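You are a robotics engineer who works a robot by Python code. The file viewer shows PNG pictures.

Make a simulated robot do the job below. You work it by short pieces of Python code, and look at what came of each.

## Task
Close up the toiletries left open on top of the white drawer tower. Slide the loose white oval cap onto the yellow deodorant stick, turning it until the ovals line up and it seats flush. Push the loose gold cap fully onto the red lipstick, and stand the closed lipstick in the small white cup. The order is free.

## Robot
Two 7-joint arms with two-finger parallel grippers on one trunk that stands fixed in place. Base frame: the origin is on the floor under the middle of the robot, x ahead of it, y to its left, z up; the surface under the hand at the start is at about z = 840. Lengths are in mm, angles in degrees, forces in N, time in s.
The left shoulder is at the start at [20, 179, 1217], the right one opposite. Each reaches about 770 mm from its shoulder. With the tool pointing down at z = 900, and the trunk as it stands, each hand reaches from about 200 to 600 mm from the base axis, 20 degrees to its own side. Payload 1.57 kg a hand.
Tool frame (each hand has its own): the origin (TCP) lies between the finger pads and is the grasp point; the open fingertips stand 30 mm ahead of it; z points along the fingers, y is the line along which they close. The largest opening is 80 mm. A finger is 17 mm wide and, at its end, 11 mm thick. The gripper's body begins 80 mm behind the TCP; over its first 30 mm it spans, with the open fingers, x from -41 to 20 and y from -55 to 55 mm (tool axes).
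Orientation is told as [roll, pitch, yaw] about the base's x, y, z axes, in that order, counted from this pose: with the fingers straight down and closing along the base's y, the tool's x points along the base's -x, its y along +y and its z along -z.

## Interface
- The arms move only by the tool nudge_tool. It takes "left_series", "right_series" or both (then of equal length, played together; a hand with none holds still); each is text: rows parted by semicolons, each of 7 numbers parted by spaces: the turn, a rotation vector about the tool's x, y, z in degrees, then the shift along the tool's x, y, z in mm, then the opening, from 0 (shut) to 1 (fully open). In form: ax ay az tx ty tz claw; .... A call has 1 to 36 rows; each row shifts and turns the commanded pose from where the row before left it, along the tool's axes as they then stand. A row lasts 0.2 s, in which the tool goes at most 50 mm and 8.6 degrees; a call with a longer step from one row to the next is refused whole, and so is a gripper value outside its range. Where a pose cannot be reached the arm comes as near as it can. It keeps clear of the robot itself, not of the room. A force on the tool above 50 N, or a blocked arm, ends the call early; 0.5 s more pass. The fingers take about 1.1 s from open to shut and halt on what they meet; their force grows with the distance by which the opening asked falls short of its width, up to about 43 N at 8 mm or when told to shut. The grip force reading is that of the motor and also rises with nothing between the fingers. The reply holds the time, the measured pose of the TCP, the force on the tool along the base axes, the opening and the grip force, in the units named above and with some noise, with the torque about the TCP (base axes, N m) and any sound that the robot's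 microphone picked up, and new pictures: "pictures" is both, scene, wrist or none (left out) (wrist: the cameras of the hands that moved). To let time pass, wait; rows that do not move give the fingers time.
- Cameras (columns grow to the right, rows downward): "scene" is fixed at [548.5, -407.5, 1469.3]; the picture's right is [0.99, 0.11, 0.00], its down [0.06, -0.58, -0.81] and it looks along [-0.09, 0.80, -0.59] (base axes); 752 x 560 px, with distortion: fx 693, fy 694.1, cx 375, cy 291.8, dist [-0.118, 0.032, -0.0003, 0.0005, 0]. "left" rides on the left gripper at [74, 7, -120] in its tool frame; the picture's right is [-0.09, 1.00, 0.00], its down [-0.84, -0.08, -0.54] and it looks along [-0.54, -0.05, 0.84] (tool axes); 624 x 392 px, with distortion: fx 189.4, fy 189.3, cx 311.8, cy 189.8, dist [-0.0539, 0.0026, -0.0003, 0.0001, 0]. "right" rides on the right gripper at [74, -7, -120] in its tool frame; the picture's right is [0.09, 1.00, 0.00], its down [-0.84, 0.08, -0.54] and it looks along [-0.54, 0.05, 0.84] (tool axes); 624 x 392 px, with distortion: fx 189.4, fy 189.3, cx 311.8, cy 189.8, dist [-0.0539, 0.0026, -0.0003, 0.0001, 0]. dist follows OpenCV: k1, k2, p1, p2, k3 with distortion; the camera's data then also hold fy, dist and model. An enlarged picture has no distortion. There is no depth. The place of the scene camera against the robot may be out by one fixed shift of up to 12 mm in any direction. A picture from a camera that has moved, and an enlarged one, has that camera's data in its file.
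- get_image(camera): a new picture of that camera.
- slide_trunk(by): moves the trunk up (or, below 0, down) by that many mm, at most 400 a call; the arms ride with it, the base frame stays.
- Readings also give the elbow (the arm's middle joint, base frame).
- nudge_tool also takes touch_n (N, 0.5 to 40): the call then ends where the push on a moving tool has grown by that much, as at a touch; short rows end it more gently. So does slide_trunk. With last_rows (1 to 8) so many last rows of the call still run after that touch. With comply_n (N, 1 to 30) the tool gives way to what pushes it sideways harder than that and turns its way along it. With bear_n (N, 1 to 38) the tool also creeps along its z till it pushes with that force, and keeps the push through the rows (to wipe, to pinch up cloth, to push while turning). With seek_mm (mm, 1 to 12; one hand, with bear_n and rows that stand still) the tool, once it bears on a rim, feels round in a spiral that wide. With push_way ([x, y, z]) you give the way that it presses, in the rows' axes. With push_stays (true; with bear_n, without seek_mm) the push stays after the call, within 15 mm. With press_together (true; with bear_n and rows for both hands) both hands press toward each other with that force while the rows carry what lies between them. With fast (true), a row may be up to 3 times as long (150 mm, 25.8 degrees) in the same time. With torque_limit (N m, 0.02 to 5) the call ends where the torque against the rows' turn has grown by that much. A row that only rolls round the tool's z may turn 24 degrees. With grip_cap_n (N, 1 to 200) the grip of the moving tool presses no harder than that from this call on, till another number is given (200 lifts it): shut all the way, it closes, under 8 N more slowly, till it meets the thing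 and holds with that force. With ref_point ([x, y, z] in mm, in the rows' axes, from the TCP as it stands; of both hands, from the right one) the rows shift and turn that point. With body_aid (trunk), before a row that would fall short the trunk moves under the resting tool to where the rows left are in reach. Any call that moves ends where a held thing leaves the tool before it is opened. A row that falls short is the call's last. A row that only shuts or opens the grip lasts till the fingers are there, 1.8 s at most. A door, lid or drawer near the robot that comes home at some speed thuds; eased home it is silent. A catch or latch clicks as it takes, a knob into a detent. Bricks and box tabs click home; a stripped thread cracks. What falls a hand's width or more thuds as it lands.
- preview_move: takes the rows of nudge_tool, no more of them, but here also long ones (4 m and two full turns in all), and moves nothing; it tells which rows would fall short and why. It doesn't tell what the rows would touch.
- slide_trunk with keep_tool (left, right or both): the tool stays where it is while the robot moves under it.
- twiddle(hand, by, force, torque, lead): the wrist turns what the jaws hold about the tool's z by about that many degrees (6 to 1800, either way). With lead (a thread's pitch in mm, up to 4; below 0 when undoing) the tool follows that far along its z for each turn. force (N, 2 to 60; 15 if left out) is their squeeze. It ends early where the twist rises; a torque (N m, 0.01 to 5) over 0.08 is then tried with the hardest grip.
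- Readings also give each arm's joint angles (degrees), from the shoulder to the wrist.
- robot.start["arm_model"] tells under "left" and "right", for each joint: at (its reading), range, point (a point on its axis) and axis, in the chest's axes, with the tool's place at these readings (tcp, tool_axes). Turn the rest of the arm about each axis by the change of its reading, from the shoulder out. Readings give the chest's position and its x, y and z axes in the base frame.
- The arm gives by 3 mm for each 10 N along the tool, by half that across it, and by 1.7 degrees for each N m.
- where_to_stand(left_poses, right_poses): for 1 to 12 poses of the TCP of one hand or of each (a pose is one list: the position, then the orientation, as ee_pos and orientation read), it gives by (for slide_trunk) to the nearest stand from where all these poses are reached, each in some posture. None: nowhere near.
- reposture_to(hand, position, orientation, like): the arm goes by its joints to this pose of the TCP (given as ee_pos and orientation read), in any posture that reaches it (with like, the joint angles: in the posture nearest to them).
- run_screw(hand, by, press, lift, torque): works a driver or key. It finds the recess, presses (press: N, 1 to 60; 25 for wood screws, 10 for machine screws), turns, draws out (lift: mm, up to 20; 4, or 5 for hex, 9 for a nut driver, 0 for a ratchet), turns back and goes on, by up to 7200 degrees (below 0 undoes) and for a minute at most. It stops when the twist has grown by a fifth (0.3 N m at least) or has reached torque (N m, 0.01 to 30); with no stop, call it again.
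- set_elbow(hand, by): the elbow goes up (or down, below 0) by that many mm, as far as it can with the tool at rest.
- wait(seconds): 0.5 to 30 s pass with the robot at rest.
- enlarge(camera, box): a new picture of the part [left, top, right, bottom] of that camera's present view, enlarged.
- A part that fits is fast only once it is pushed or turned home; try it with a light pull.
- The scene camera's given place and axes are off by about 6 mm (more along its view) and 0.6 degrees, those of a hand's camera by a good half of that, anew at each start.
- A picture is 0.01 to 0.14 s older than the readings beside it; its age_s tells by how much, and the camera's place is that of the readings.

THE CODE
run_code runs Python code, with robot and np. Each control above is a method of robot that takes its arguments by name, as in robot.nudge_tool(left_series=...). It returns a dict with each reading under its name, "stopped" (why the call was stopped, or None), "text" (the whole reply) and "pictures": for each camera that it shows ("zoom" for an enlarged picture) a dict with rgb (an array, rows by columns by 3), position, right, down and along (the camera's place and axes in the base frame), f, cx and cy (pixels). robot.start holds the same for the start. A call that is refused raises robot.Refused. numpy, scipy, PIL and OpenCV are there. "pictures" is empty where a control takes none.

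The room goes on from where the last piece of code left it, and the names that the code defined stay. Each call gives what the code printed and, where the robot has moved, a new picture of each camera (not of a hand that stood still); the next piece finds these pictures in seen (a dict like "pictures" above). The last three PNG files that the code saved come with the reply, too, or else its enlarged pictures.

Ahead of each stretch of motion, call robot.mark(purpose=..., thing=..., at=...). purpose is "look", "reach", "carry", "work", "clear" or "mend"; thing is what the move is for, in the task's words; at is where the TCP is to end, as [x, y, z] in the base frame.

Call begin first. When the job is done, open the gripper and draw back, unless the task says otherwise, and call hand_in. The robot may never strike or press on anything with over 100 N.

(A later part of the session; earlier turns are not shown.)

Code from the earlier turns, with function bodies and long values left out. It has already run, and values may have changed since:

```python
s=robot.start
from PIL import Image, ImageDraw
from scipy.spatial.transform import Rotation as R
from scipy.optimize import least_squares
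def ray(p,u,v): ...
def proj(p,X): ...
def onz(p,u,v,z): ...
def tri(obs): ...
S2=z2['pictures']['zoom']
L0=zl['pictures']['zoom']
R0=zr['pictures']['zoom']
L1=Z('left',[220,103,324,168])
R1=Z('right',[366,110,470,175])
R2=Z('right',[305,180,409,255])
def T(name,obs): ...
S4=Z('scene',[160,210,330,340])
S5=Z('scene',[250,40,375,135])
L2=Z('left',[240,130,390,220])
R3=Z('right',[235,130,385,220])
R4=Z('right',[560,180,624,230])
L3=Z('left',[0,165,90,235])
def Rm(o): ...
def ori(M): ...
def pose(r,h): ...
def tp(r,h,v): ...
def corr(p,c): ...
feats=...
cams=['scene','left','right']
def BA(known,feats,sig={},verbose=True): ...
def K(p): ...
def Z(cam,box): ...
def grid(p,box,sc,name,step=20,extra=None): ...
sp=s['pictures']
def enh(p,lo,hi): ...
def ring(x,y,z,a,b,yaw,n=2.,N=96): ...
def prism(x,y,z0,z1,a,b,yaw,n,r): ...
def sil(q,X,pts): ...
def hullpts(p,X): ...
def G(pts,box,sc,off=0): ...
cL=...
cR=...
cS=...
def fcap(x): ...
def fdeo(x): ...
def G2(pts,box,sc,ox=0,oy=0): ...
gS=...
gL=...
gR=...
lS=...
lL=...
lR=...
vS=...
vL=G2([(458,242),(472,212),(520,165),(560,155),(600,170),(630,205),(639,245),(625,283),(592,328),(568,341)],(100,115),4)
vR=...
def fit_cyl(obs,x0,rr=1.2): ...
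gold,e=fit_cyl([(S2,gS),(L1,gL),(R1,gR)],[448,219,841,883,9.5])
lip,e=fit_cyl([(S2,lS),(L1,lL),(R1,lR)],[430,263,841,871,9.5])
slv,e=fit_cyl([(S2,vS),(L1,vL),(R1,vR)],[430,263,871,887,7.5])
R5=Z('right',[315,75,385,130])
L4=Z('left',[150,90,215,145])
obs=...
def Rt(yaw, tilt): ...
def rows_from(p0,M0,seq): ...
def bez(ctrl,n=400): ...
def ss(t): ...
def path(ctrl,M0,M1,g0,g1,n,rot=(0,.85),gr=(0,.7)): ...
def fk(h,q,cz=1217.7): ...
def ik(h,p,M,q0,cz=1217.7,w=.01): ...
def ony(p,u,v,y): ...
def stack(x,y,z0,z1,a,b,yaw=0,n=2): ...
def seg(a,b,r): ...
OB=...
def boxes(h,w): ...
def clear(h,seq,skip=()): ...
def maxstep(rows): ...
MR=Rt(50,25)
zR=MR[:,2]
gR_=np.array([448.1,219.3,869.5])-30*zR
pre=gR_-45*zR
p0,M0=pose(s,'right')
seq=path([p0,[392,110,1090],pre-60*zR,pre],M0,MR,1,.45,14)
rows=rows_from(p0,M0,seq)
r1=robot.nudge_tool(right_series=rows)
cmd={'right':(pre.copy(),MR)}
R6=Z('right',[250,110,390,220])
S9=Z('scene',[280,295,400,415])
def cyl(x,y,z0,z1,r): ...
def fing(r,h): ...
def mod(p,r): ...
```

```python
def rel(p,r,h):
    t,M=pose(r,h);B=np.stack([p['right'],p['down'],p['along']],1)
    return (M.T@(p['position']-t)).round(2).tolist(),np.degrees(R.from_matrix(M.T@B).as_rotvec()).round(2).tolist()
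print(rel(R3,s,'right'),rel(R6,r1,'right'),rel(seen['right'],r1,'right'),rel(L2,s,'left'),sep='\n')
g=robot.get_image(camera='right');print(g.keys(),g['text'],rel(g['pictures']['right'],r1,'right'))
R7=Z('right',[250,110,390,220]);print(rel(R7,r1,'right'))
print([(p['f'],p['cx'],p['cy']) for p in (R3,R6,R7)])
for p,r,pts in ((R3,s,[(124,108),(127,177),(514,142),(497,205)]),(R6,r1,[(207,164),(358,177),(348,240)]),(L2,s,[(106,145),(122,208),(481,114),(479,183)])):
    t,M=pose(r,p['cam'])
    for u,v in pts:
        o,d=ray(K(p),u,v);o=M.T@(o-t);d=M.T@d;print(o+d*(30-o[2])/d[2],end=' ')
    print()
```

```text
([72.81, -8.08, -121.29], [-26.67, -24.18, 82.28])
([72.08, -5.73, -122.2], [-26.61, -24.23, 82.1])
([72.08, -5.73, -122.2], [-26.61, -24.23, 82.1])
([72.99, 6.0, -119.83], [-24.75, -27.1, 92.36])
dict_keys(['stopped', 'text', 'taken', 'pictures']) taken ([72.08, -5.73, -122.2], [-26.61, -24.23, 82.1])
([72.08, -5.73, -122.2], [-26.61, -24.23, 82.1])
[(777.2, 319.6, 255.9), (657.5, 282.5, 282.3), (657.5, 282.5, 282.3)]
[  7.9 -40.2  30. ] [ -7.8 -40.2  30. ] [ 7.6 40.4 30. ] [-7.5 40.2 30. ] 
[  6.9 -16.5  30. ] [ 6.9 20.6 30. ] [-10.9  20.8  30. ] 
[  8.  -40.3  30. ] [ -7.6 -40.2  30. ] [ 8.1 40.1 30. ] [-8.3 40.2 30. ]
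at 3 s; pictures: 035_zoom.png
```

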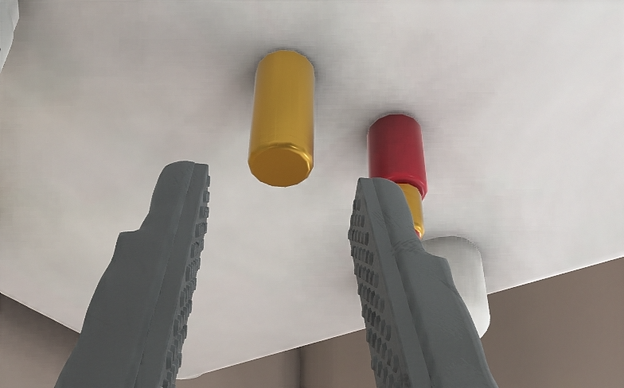

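```python
def tag(p,r):
    if p['cam']!='scene': p['tool']=pose(r,p['cam'])
    return p
for p in (L0,L1,L2,L3,L4,R0,R1,R2,R3,R4,R5,sp['left'],sp['right']): tag(p,s)
tag(R6,r1)
def Bof(p): return np.stack([p['right'],p['down'],p['along']],1)
MOUNT={h:(sp[h]['tool'][1].T@(sp[h]['position']-sp[h]['tool'][0]),sp[h]['tool'][1].T@Bof(sp[h])) for h in ('left','right')}
def corr(p,c):
    q=dict(p)
    if p['cam']=='scene': o,B=p['position'],Bof(p)
    else:
        t,M=p['tool'];m,Bm=MOUNT[p['cam']];o,B=t+M@m,M@Bm
    q['position']=o+B@c[:3];q['right'],q['down'],q['along']=(B@R.from_rotvec(np.radians(c[3:6])).as_matrix()).T
    return q
def Z(cam,box,r=None):
    p=robot.enlarge(camera=cam,box=box)['pictures']['zoom'];p['cam']=cam
    return tag(p,r)
# finger corner observations: view,u,v,reading,hand,sx,sy,outer,sigma
FO=[(S4,396,250,s,'right',1,1,0,.5),(S4,477,254,s,'right',-1,1,0,.5),(S4,315,530,s,'right',0,-1,1,1.2),(S5,468,376,s,'left',-1,1,0,.5),(S5,357,530,s,'left',0,-1,1,1.2),
(L2,106,145,s,'left',1,-1,0,.4),(L2,122,208,s,'left',-1,-1,0,.4),(L2,481,114,s,'left',1,1,0,.4),(L2,479,183,s,'left',-1,1,0,.4),
(R3,124,108,s,'right',1,-1,0,.4),(R3,127,177,s,'right',-1,-1,0,.4),(R3,514,142,s,'right',1,1,0,.4),(R3,497,205,s,'right',-1,1,0,.4),
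(L3,35,121,s,'right',1,-1,0,.8),(L3,106,175,s,'right',-1,-1,0,.8),(L3,414,120,s,'right',0,1,1,1.5),(R4,452,151,s,'left',0,-1,1,1.5),
(R6,207.5,164,r1,'right',1,-1,0,.4),(R6,358,177,r1,'right',1,1,0,.4),(S9,271,309,r1,'right',1,1,0,.4)]
g6=G2([(500,80),(555,90),(600,125),(616,170),(616,350),(613,530),(595,585),(555,615),(500,628),(440,622),(390,597),(358,550),(354,510),(368,330),(384,170),(400,125),(440,93)],(160,30),4)
l6=G2([(950,337),(1000,347),(1040,385),(1055,500),(1069,640),(836,580),(832,420),(845,380),(895,346)],(160,30),4)
VIEWS={'left':[L1],'right':[R1,R6]}
# shapes: name -> (start values, function giving list of (view, points3d, outline))
def sh_gold(x,tz): X=cyl(x[0],x[1],tz,tz+x[2],x[3]);return [(p,X,q) for p,q in OG]
def sh_lip(x,tz):
    X=cyl(x[0],x[1],tz,tz+x[2],x[3]);Y=cyl(x[0],x[1],tz+x[2],tz+x[4],x[5]);return [(p,X,q) for p,q in OL]+[(p,Y,q) for p,q in OV]
def sh_cap(x,tz): X=prism(x[0],x[1],tz,tz+x[2],*x[3:8]);return [(p,X,q) for p,q in OC]
OG=[(S2,gS),(L1,gL),(R1,gR),(R6,g6)];OL=[(S2,lS),(L1,lL),(R1,lR),(R6,l6)];OV=[(S2,vS),(L1,vL),(R1,vR)];OC=[(L1,cL),(R1,cR),(S2,cS)]
SH={'gold':([448,219,42,9.5],sh_gold),'lip':([430,263,29,9.6,46,7.2],sh_lip),'wcap':([458,348,45,26,18,0,2.9,14],sh_cap)}
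def BA2():
    names=list(feats);x0=[np.zeros(18),[8,29.5,841.5]]+[tri(feats[n])[0] for n in names]+[SH[n][0] for n in SH]
    ix=np.cumsum([0]+[len(a) for a in x0]);x0=np.concatenate(x0)
    def err(q,u,v,X):
        o,r=ray(q,u,v);return (X-o)-r*((X-o)@r)
    def f(x,rep=False):
        Cc={c:x[6*i:6*i+6] for i,c in enumerate(cams)};hw,tipz,tz=x[18:21]
        r=[Cc['scene']/np.array([8,8,10,.5,.5,.5]),Cc['left']/np.array([2.5,2.5,3,.35,.35,.35]),Cc['right']/np.array([2.5,2.5,3,.35,.35,.35]),[(hw-8)/.5,(tipz-29.5)/1.]]
        for h,V in VIEWS.items():
            E=np.array([p['position']-corr(p,Cc[h])['position'] for p in V]);r.append(((E-E.mean(0))/.15).ravel())
            if rep: print(h,'offsets',E.round(2).tolist(),[np.degrees(R.from_matrix(Bof(p)@Bof(corr(p,Cc[h])).T).as_rotvec()).round(2).tolist() for p in V])
        fo=[err(corr(p,Cc[p['cam']]),u,v,tp(rd,h,[sx*hw,sy*(rd[h+'_opening']/2+.5+10*ou),tipz-ou]))/sg for p,u,v,rd,h,sx,sy,ou,sg in FO];r+=fo
        if rep: print('fingers',[round(float(np.linalg.norm(a)*o[-1]),1) for a,o in zip(fo,FO)])
        for i,n in enumerate(names):
            for p,u,v in feats[n]: r.append(err(corr(p,Cc[p['cam']]),u,v,x[ix[2+i]:ix[3+i]])/(.4 if n in('liptip','goldtop') else 1.2))
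        for i,n in enumerate(SH):
            j=2+len(names)+i;rr=[sil(corr(p,Cc[p['cam']]),X,q) for p,X,q in SH[n][1](x[ix[j]:ix[j+1]],tz)];r+=[a/.8 for a in rr]
            if rep: print(n,x[ix[j]:ix[j+1]].round(2).tolist(),[round(float(np.sqrt(np.mean(a**2))),2) for a in rr]);FIT[n]=x[ix[j]:ix[j+1]]
        if rep: print({c:Cc[c].round(2).tolist() for c in Cc},'hw,tip,table',x[18:21]);FIT['tz']=tz;return Cc
        return np.concatenate(r)
    so=least_squares(f,x0,max_nfev=15);return f(so.x,True)
FIT={}
C=BA2()
```

```text
left offsets [[1.94, -2.27, -6.2]] [[0.25, -0.05, -0.0]]
right offsets [[-1.96, -1.15, 1.57], [-2.32, -0.87, 1.73]] [[-0.33, -0.15, 0.16], [-0.21, -0.51, 0.1]]
fingers [0.6, 0.6, 1.2, 0.4, 1.1, 0.1, 0.3, 0.1, 0.4, 0.6, 0.5, 0.8, 0.3, 0.4, 0.2, 1.2, 4.0, 0.2, 0.4, 0.8]
gold [448.56, 219.46, 41.82, 9.56] [0.25, 0.31, 0.4, 0.16]
lip [430.92, 263.52, 30.09, 9.57, 46.8, 7.21] [0.3, 0.35, 0.24, 0.35, 0.17, 0.19, 0.22]
wcap [459.11, 349.08, 46.94, 26.2, 18.43, -0.34, 2.86, 18.1] [0.29, 0.28, 0.22]
{'scene': [1.87, 2.08, -22.3, 0.2, 0.52, 0.05], 'left': [2.09, 1.56, -6.37, 0.03, -0.21, -0.14], 'right': [0.96, 0.88, 2.44, 0.12, 0.2, 0.32]} hw,tip,table [  7.9  29.1 840.3]
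at 3 s; pictures: none, as the robot has not moved
```

```python
def go(h,seq,**kw):
    rows=rows_from(*cmd[h],seq);r=robot.nudge_tool(**{h+'_series':rows},**kw)
    cmd[h]=(seq[-1][0].copy(),seq[-1][1])
    print('stopped:',r['stopped'],'| t',r['clock'],'| aim',seq[-1][0],'| at',r[h+'_ee_pos'],r[h+'_orientation'],'| F',r[h+'_ft_force'],r[h+'_torque'],'| open',r[h+'_opening'],r[h+'_gripper_force'])
    extra=[l for l in r['text'].split('\n') if not l.startswith(('left_','right_','clock','chest','trunk')) and 'joints allow' not in l]
    if extra: print('   ',extra)
    return r
gR_=np.array([448.5,219.4,868.0])-30*zR
seq=path([cmd['right'][0],gR_],MR,MR,.45,.45,5)+[(gR_,MR,.45),(gR_,MR,0.)]
r2=go('right',seq,grip_cap_n=25)
R8=Z('right',[260,110,380,200],r2);S10=Z('scene',[280,295,400,415])
```

```text
stopped: None | t 5.5 | aim [440.4 209.7 895.2] | at [439.9, 210.0, 894.3] [0.3, -25.3, 49.7] | F [0.2, 0.0, 0.0] [-0.01, 0.0, 0.03] | open 18.5 23.1
at 6 s; pictures: scene, right, 037_zoom.png, 038_zoom.png
```

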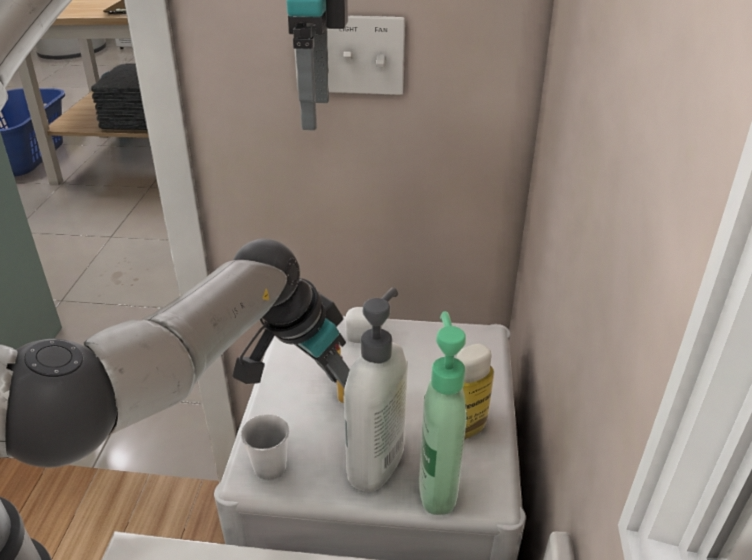

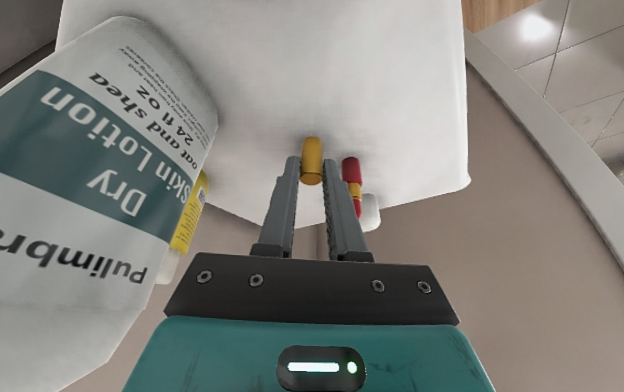

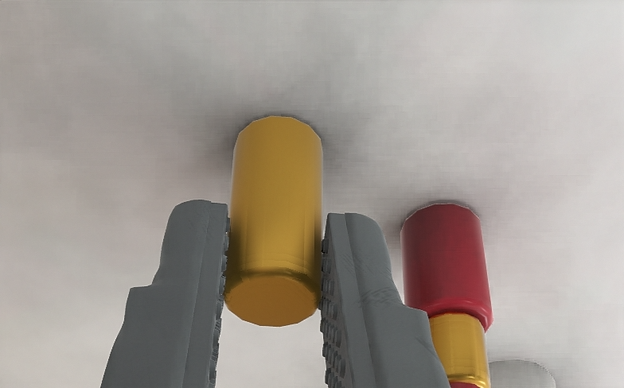

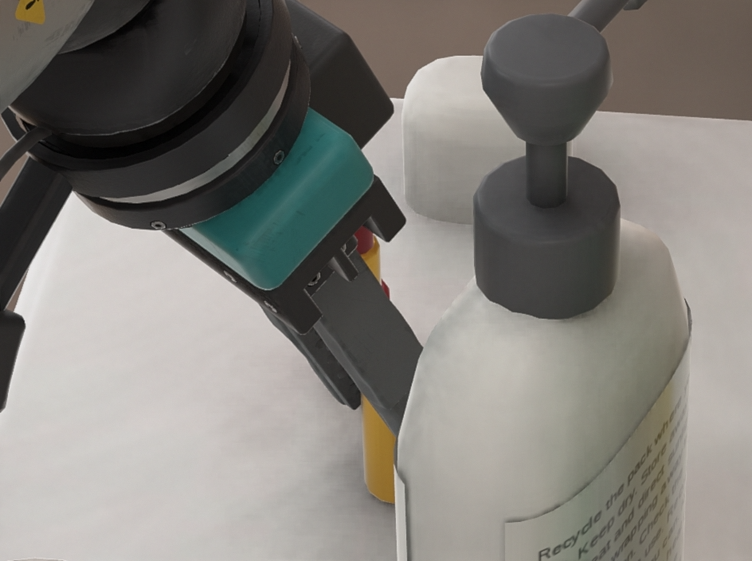

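```python
R8b=Z('right',[130,160,250,295],r2)
t2,M2=pose(r2,'right')
capT=M2.T@(np.array([448.5,219.4,840.3])-t2) # cap mouth in tool frame
d=np.array([430.9-448.5,263.5-219.4,0]);up=np.array([0,0,1.])
above=gR_+d+80*up
seq=path([gR_,gR_+70*up,gR_+.35*d+90*up,above+6*up,above],MR,MR,0,0,10)
for p,M,g in seq: print((p+M@capT),end='')
print(clear('right',seq,skip=('gold',)))
robot.mark(purpose='carry',thing='gold cap',at=(gR_+d+30*up).tolist())
r3=go('right',seq)
R9=Z('right',[260,85,365,195],r3);S11=Z('scene',[275,290,400,385])
```

```text
[448.9 218.7 844.5][448.9 218.8 853.7][448.8 219.2 867.2][448.4 220.1 883.6][447.5 222.4 901.3][445.1 228.2 918. ][440.  241.  926.2][435.1 253.5 927. ][431.9 261.5 924. ][431.3 262.8 921.1]{'lotion': (23.9, 0, 0), 'green': (99.0, 3, 0), 'deo': (103.3, 0, 0), 'lip': (24.3, 0, 3), 'wcap': (86.4, 9, 3), 'cup': (57.1, 0, 2)}
stopped: None | t 7.8 | aim [422.8 253.8 975.2] | at [425.2, 254.6, 974.9] [0.2, -25.3, 49.7] | F [-0.6, -0.3, -0.1] [0.02, 0.02, 0.0] | open 18.4 22.6
at 8 s; pictures: scene, right, 040_zoom.png, 042_zoom.png, 043_zoom.png
```

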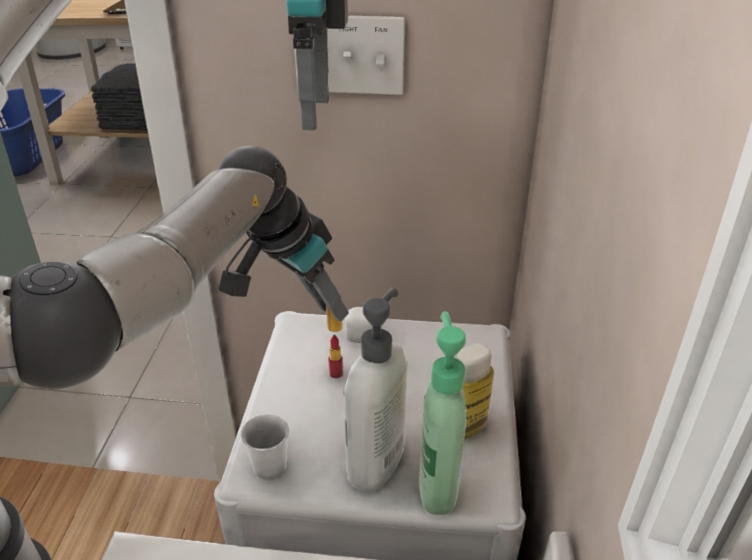

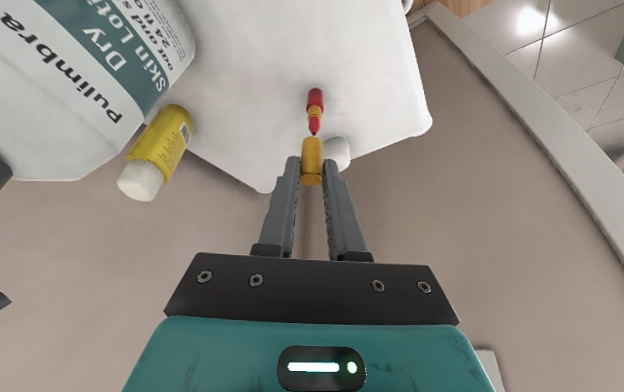

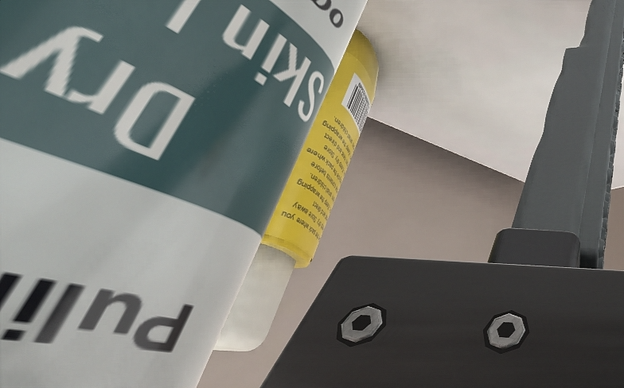

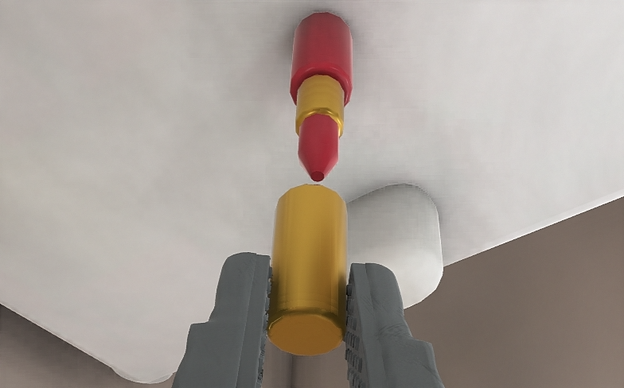

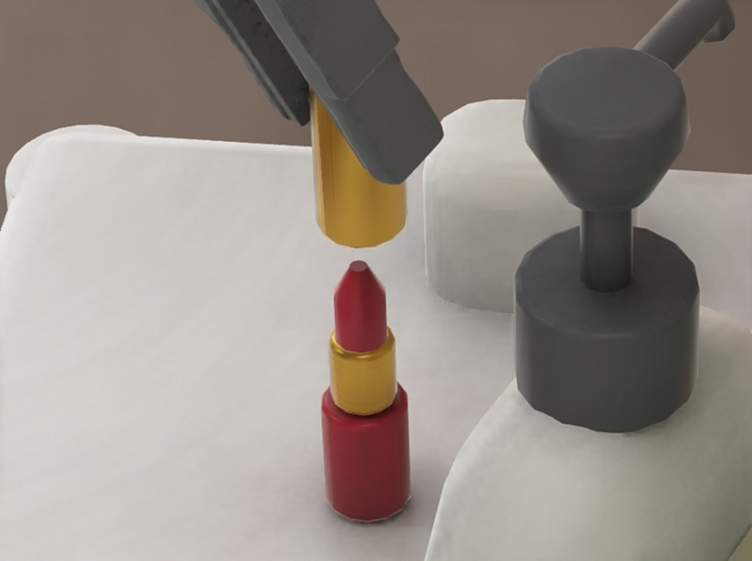

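```python
R10=Z('right',[105,95,205,210],r3)
for p in (R6,R8,R9,R10): print(p['position']-K(p)['position'])
t3,M3=pose(r3,'right');cb=t3+M3@capT;print(cb)
fl=FIT['lip'];tz=FIT['tz']
def mod2(p): return [(hullpts(p,cyl(cb[0],cb[1],cb[2],cb[2]+41.8,9.56)),'blue'),(hullpts(p,cyl(fl[0],fl[1],tz,tz+fl[2],fl[3])),'blue'),(hullpts(p,cyl(fl[0],fl[1],tz+fl[2],tz+fl[4],fl[5])),'blue'),(ring(fl[0],fl[1],908,2,2,0),'cyan')]
a=grid(R9,(250,0,380,370),3,'a.png',extra=mod2(R9));b=grid(S11,(295,85,430,535),2.5,'a.png',extra=mod2(S11))
im=Image.new('RGB',(a.width+b.width,max(a.height,b.height)));im.paste(a,(0,0));im.paste(b,(a.width,0));im.save('a.png')
grid(R10,(130,10,490,380),3,'b.png');
```

```text
[-2.3 -0.9  1.7]
[-0.5 -1.8  0.9]
[-3.3 -3.   0.2]
[-3.3 -3.   0.2]
[433.9 263.9 920.9]
at 8 s; pictures: a.png, b.png
```

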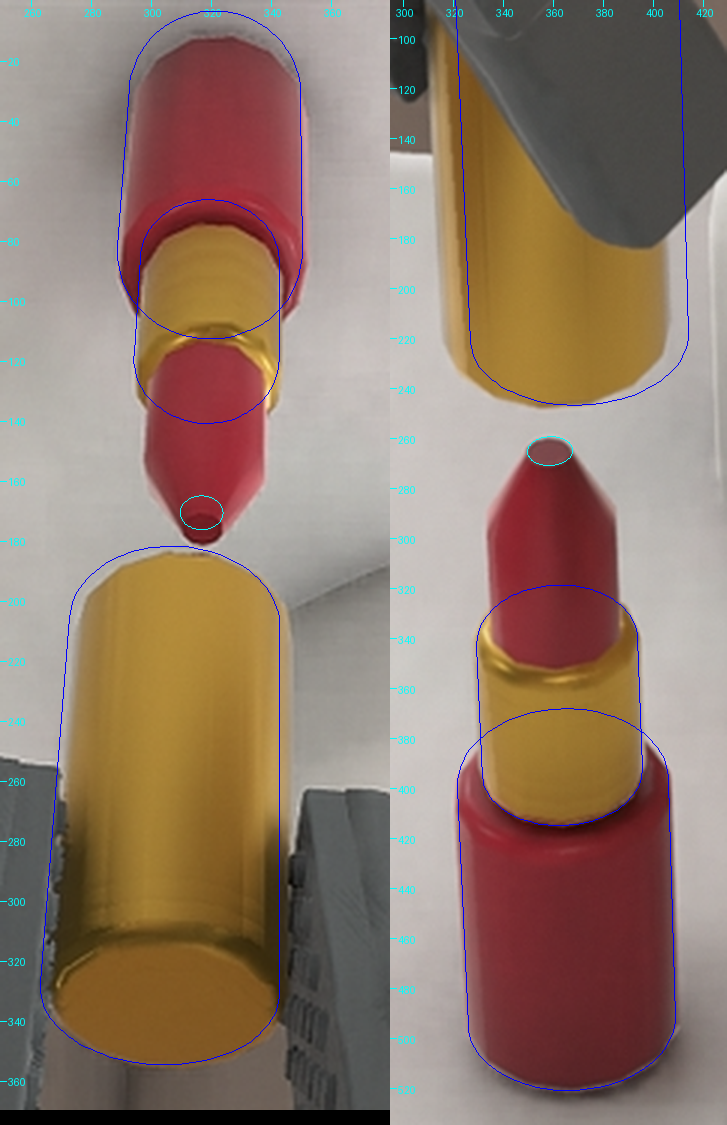

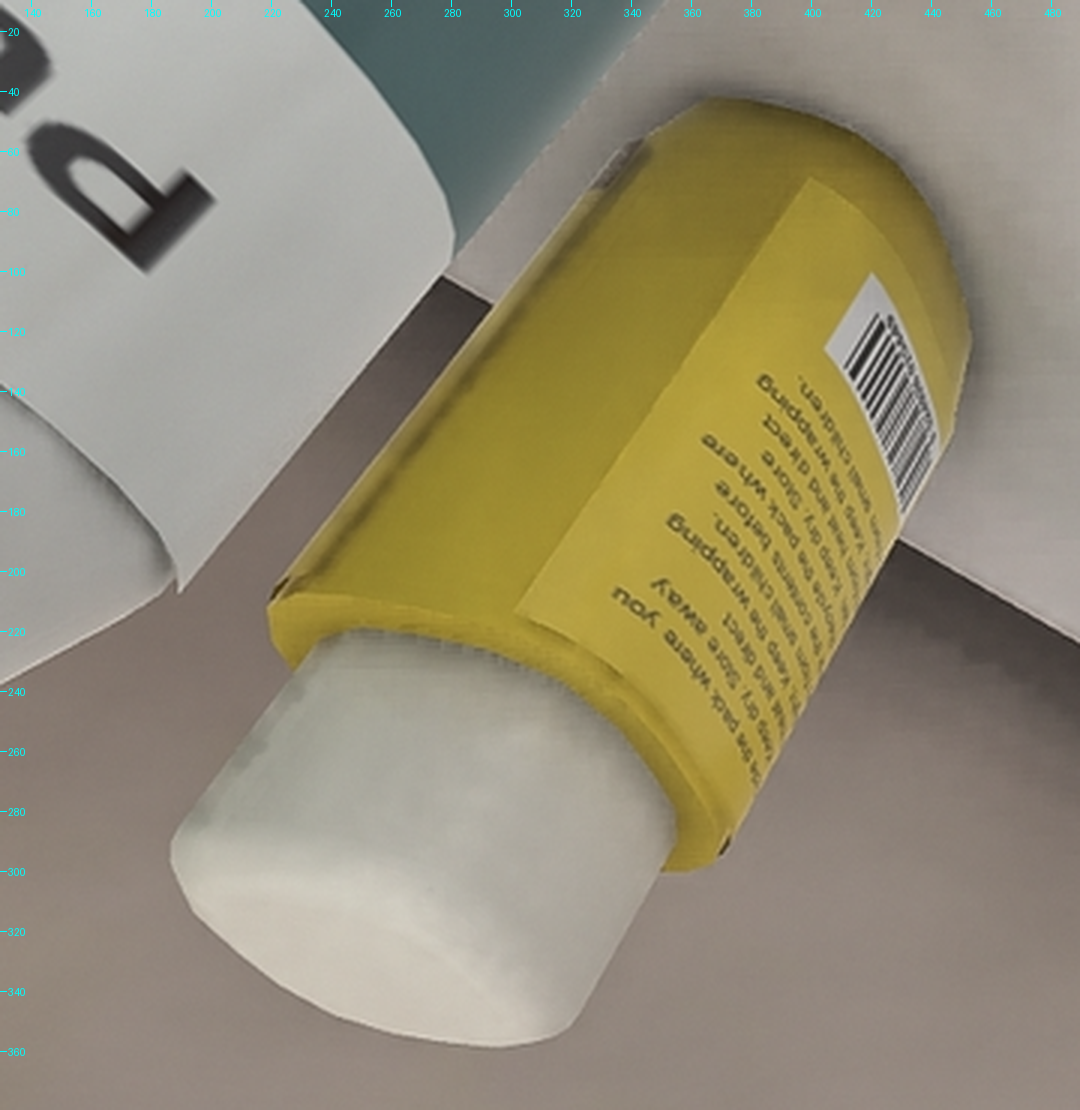

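```python
l9=G2([(215,36),(260,46),(295,75),(307,115),(307,260),(124,265),(128,160),(133,100),(150,66),(180,45)],(250,0),3)
v9=G2([(215,223),(255,235),(280,265),(281,370),(137,370),(143,275),(165,238)],(250,0),3)
c9=G2([(190,551),(230,557),(270,585),(291,620),(290,800),(287,990),(265,1035),(225,1060),(175,1066),(120,1058),(78,1030),(54,985),(66,800),(78,620),(95,585),(140,558)],(250,0),3)
c11=G2([(431,40),(436,190),(442,335),(460,372),(495,398),(540,408),(595,403),(638,383),(666,348),(668,250)],(295,85),2.5,390)
def tilted(X,c,ax,ay): return (X-c)@R.from_rotvec(np.radians([ax,ay,0])).as_matrix().T+c
def shifted(p,d): q=K(p);q['position']=q['position']+d;return q
def f(x):
    q=shifted(R9,x[5:8]);X=tilted(cyl(x[0],x[1],x[2],x[2]+41.8,9.56),x[:3],x[3],x[4])
    e=(proj(q,[fl[0],fl[1],908])[0]-np.array(G2([(202,529)],(250,0),3)[0]))*.27
    return np.r_[sil(q,X,c9),sil(K(S11),X,c11),sil(q,cyl(fl[0],fl[1],tz,tz+fl[2],fl[3]),l9),sil(q,cyl(fl[0],fl[1],tz+fl[2],tz+fl[4],fl[5]),v9),2*e,.1*x[5:8]]
so=least_squares(f,[*cb,0,0,0,0,0]);print(so.x.round(2).tolist(),np.std(so.fun),'lip',fl[:2])
capnow=so.x[:3]
```

```text
[432.07, 262.41, 921.7, 0.41, -0.23, -1.58, -2.78, 1.27] 0.20922786006811708 lip [430.9 263.5]
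at 8 s; pictures: none, as the robot has not moved
```

```python
p=cmd['right'][0];dl=np.array([-1.15,1.1,0])
seq=path([p,p+dl-5*up,p+dl-10*up,p+dl-24*up],MR,MR,0,0,6)
r4=go('right',seq,touch_n=2.5)
R11=Z('right',[260,95,365,195],r4);S12=Z('scene',[275,290,400,385])
a=grid(R11,(250,20,380,370),3,'a.png',extra=mod2(R11)[1:]);b=grid(S12,(295,185,430,535),3,'a.png',extra=mod2(S12)[1:])
im=Image.new('RGB',(a.width+b.width,max(a.height,b.height)));im.paste(a,(0,0));im.paste(b,(a.width,0));im.save('a.png')
```

```text
stopped: None | t 9.4 | aim [421.6 254.9 951.2] | at [422.8, 254.6, 951.7] [0.2, -25.3, 49.7] | F [1.2, 0.5, -0.1] [-0.03, -0.01, 0.01] | open 18.4 23.1
at 9 s; pictures: scene, right, a.png
```

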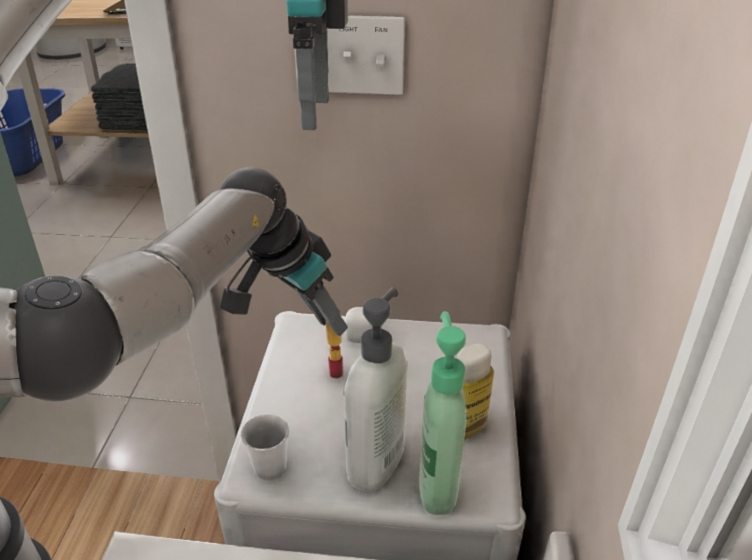

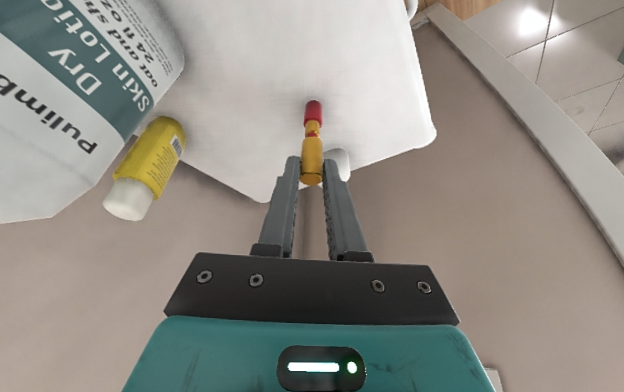

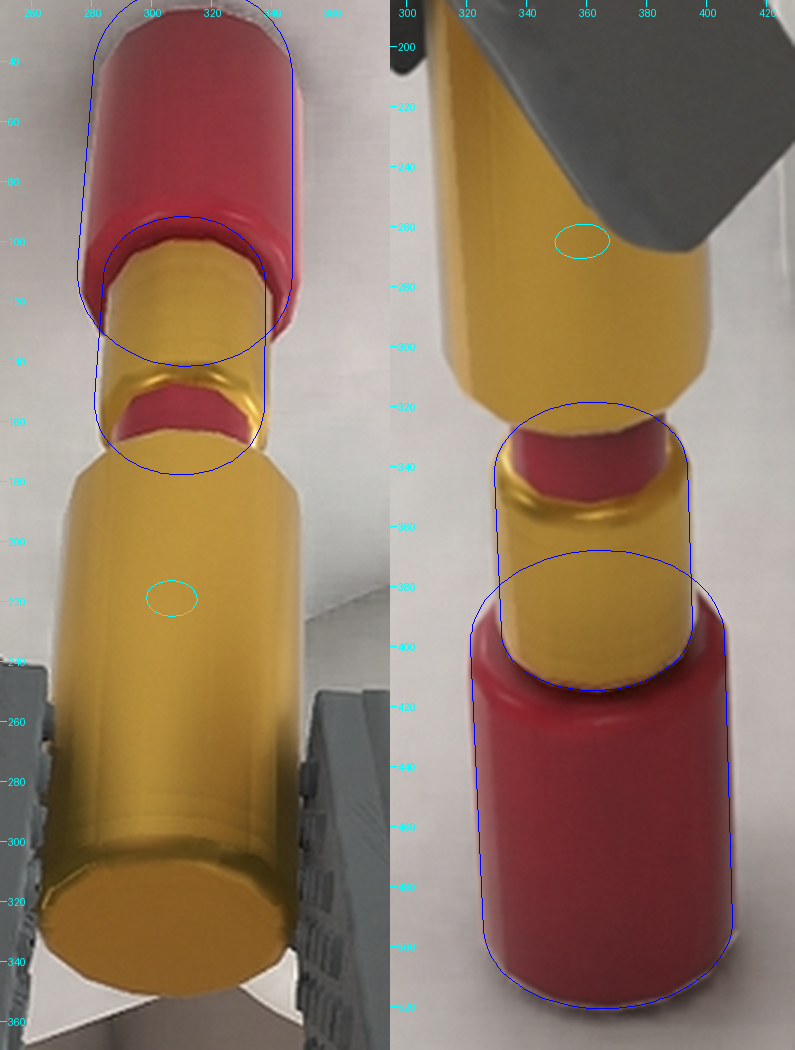

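```python
R11b=Z('right',[95,110,200,228],r4)
p=cmd['right'][0];dl=np.array([.55,.45,0])
robot.mark(purpose='work',thing='gold cap',at=(p+dl-31*up).tolist())
seq=[(p+dl*min(1,(i+1)/2)-z*up,MR,0) for i,z in enumerate([3,7,10,13,16,19,22,24,26,28,30])]
r5=go('right',seq,touch_n=5)
def lookR(r):
    global Ra,Sa
    Ra=Z('right',[260,100,365,195],r);Sa=Z('scene',[275,290,400,385])
    a=grid(Ra,(230,20,400,380),3,'a.png');b=grid(Sa,(285,185,450,545),3,'a.png',extra=mod2(Sa)[1:2])
    im=Image.new('RGB',(a.width+b.width,max(a.height,b.height)));im.paste(a,(0,0));im.paste(b,(a.width,0));im.save('a.png')
lookR(r5)
```

```text
stopped: stopped in row 11 (right hand): the force on the tool changed by as much as was asked; the commanded pose now lies on the row's line, as far along as the tool got | t 12.3 | aim [422.2 255.3 921.2] | at [423.3, 256.5, 926.1] [0.2, -25.3, 49.7] | F [-0.2, 0.5, 1.2] [0.04, 0.01, 0.04] | open 18.4 23.3
    ["stopped in row 11 (right hand): the force on the tool changed by as much as was asked; the commanded pose now lies on the row's line, as far along as the tool got"]
at 12 s; pictures: scene, right, a.png
```

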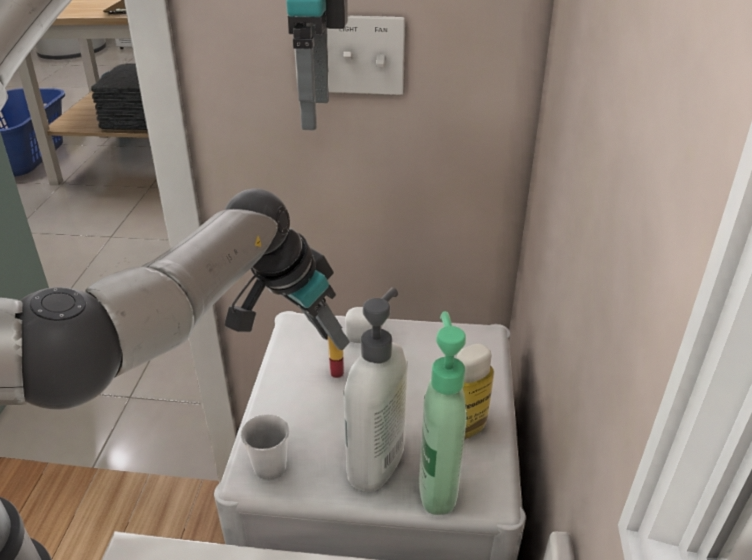

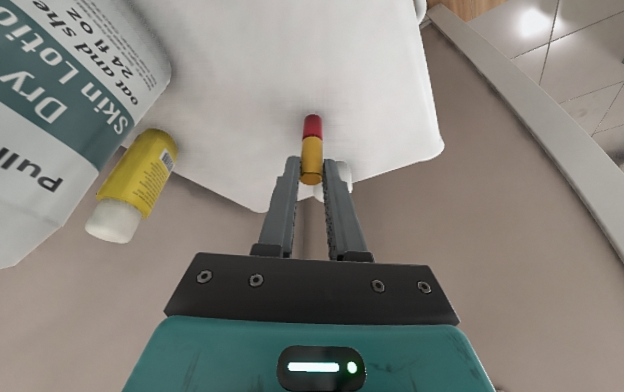

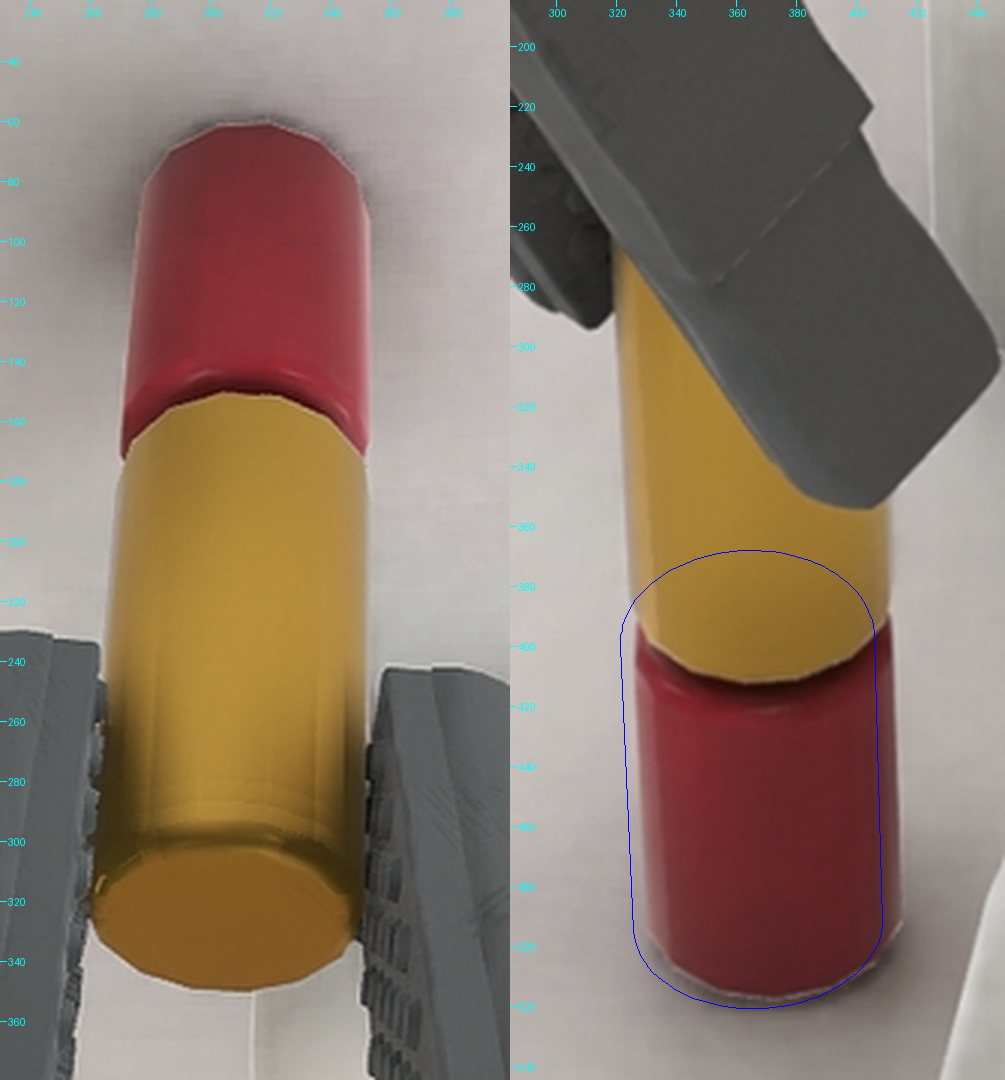

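```python
cmd['right']=(np.array(r5['right_ee_pos'],float),MR);p=cmd['right'][0]
seq=[(p-z*up,MR,0) for z in [1.5,3,4.2,5.4,6.5,7.5,7.5,7.5]]
r6=go('right',seq,touch_n=22)
lookR(r6)
```

```text
stopped: None | t 14.0 | aim [423.3 256.5 918.6] | at [423.4, 257.0, 925.6] [0.1, -25.6, 49.8] | F [-0.5, -0.4, 11.7] [0.04, -0.03, -0.05] | open 18.6 23.2
    ['heard: snap']
at 14 s; pictures: scene, a.png
```

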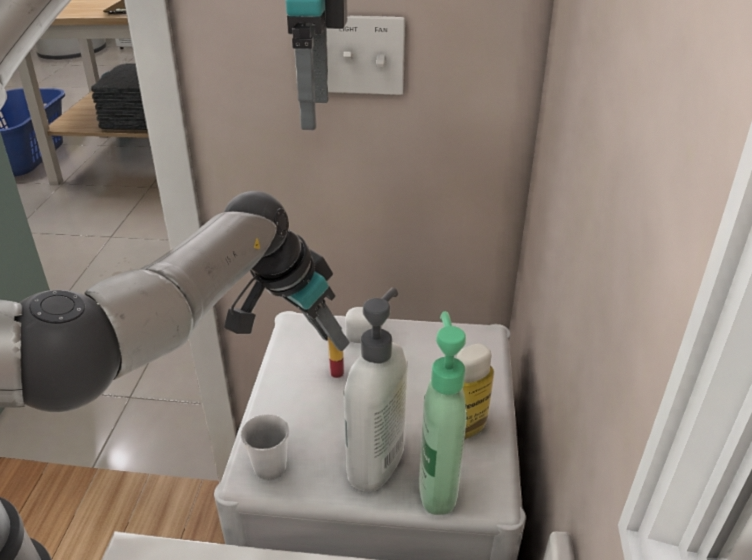

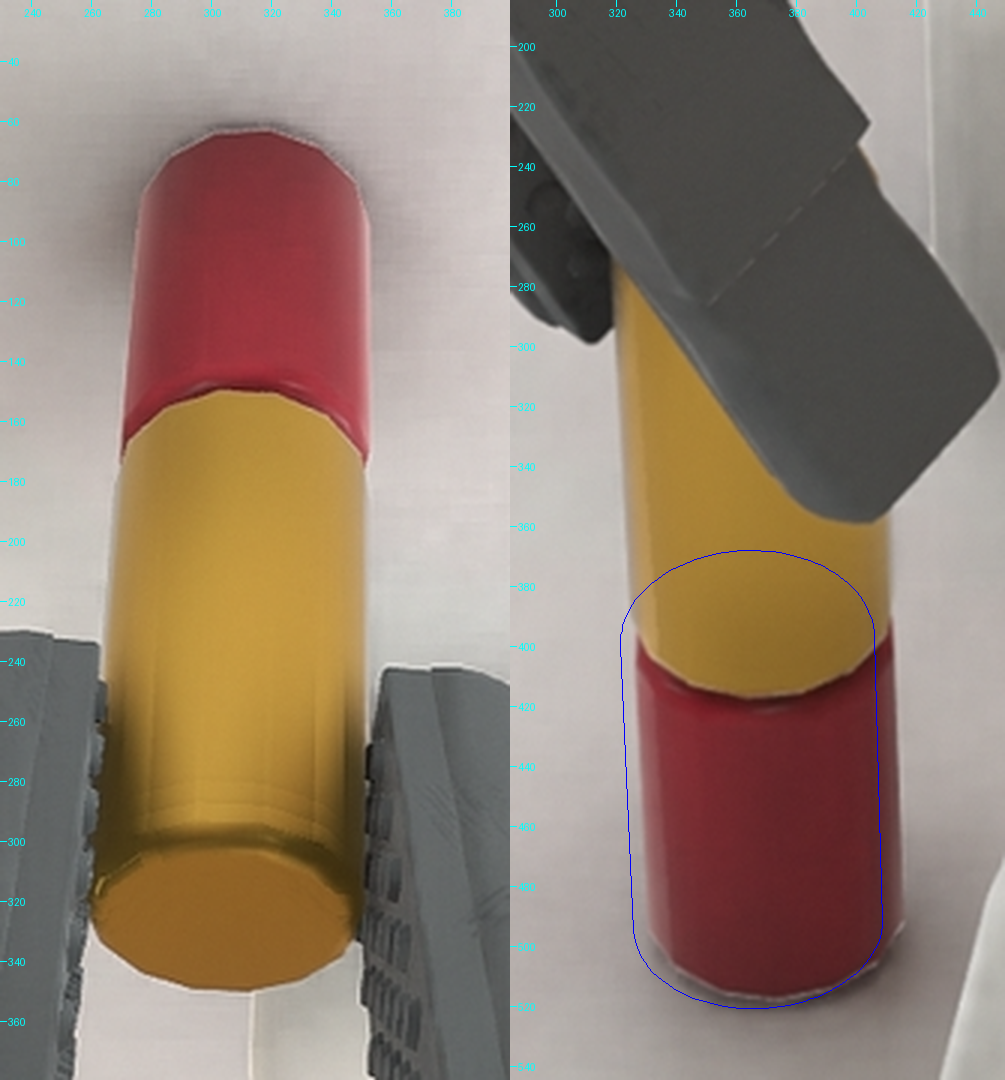

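```python
for z in (869.4,870.4,871.4): print(z,proj(K(Sa),ring(432.2,264.5,z,9.5,9.5,0))[:,1].max())
print(proj(K(Sa),ring(432.2,264.5,840.3,9.5,9.5,0)).max(0))
p=cmd['right'][0]
robot.mark(purpose='carry',thing='closed lipstick',at=[368,87,930])
r7=go('right',path([p,p+27*up],MR,MR,0,0,5))
lookR(r7)
```

```text
869.4 422.45786190946575
870.4 419.1090334636246
871.4 415.7559326403871
[414.6 518.1]
stopped: None | t 15.5 | aim [423.3 256.5 945.6] | at [422.9, 257.3, 946.4] [0.1, -25.1, 49.6] | F [0.6, 0.1, -0.2] [0.02, 0.0, 0.0] | open 18.6 22.7
at 15 s; pictures: scene, right, a.png
```

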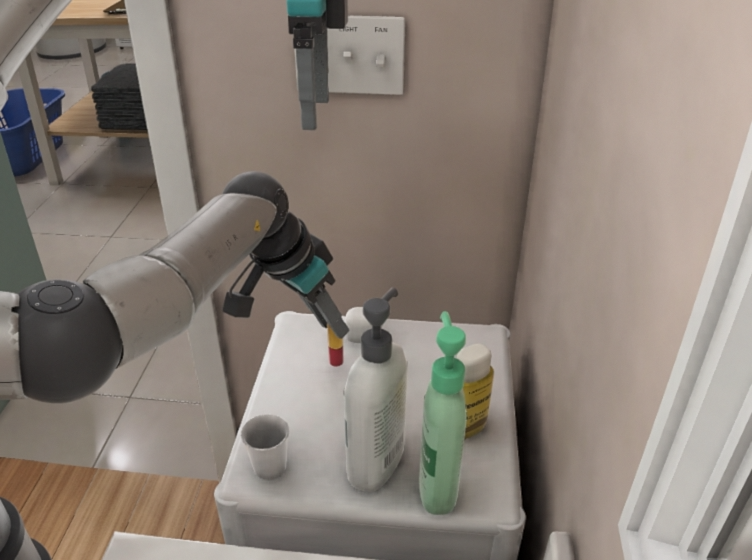

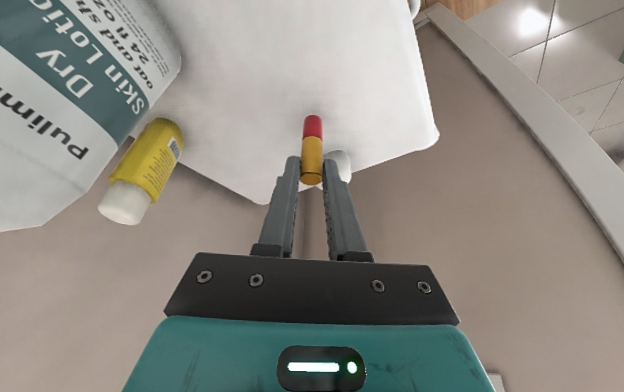

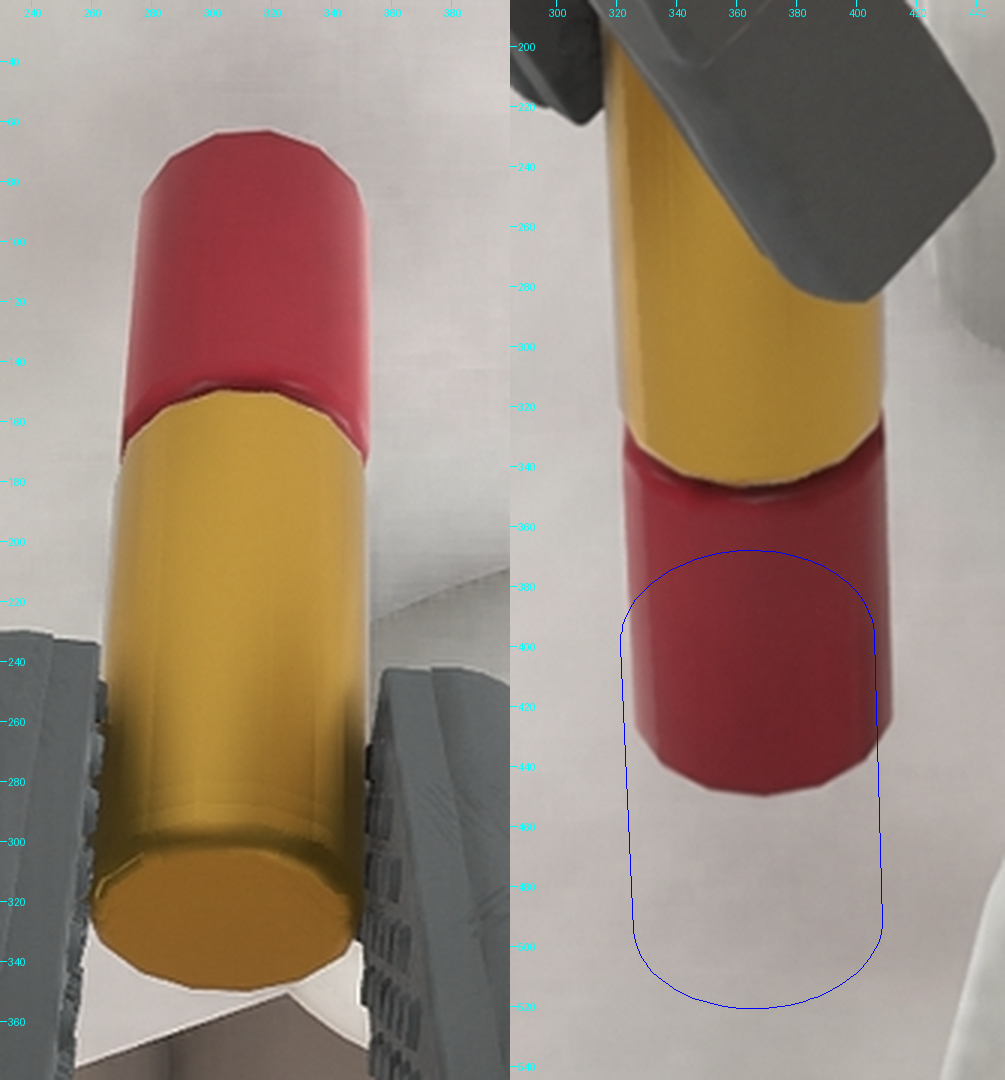

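```python
so=least_squares(lambda x:np.concatenate([sil(K(p),ring(x[0],x[1],x[2],x[3],x[3],0),q) for p,q in obs]),[375,96,900,26]);cup=so.x;print('cup rim',cup,np.std(so.fun))
p=cmd['right'][0];bot=np.array([431.7,264.8,861.])
tgt=p+np.array([cup[0],cup[1],912])-bot
seq=path([p,p+[-5,-8,45],tgt+[5,50,22],tgt+16*up,tgt],MR,MR,0,0,12)
for q,M,g in seq: print(q-p+bot,end='')
print(clear('right',seq,skip=('gold','lip')))
r8=go('right',seq)
R12=Z('right',[250,60,380,195],r8);S13=Z('scene',[200,350,340,490])
```

```text
cup rim [376.4  95.6 899.3  27.4] 0.5043149609588766
[431.2 263.9 865. ][429.2 260.1 875.7][425.  250.6 889.6][418.3 234.6 902.7][410.  213.6 913. ][401.3 189.9 920.2][392.9 165.5 924.8][385.9 141.9 927.5][380.8 120.7 927.7][377.6 104.1 924.1][376.5  96.3 916.1][376.4  95.6 912. ]{'lotion': (59.5, 5, 0), 'green': (128.4, 4, 0), 'deo': (145.7, 0, 0), 'wcap': (67.9, 0, 3), 'cup': (66.4, 11, 3)}
stopped: None | t 18.4 | aim [368.   87.3 996.6] | at [367.0, 87.3, 996.8] [0.2, -25.2, 49.6] | F [0.0, -0.1, 0.0] [-0.05, 0.03, 0.0] | open 18.6 22.9
at 18 s; pictures: scene, right, 064_zoom.png, 065_zoom.png
```

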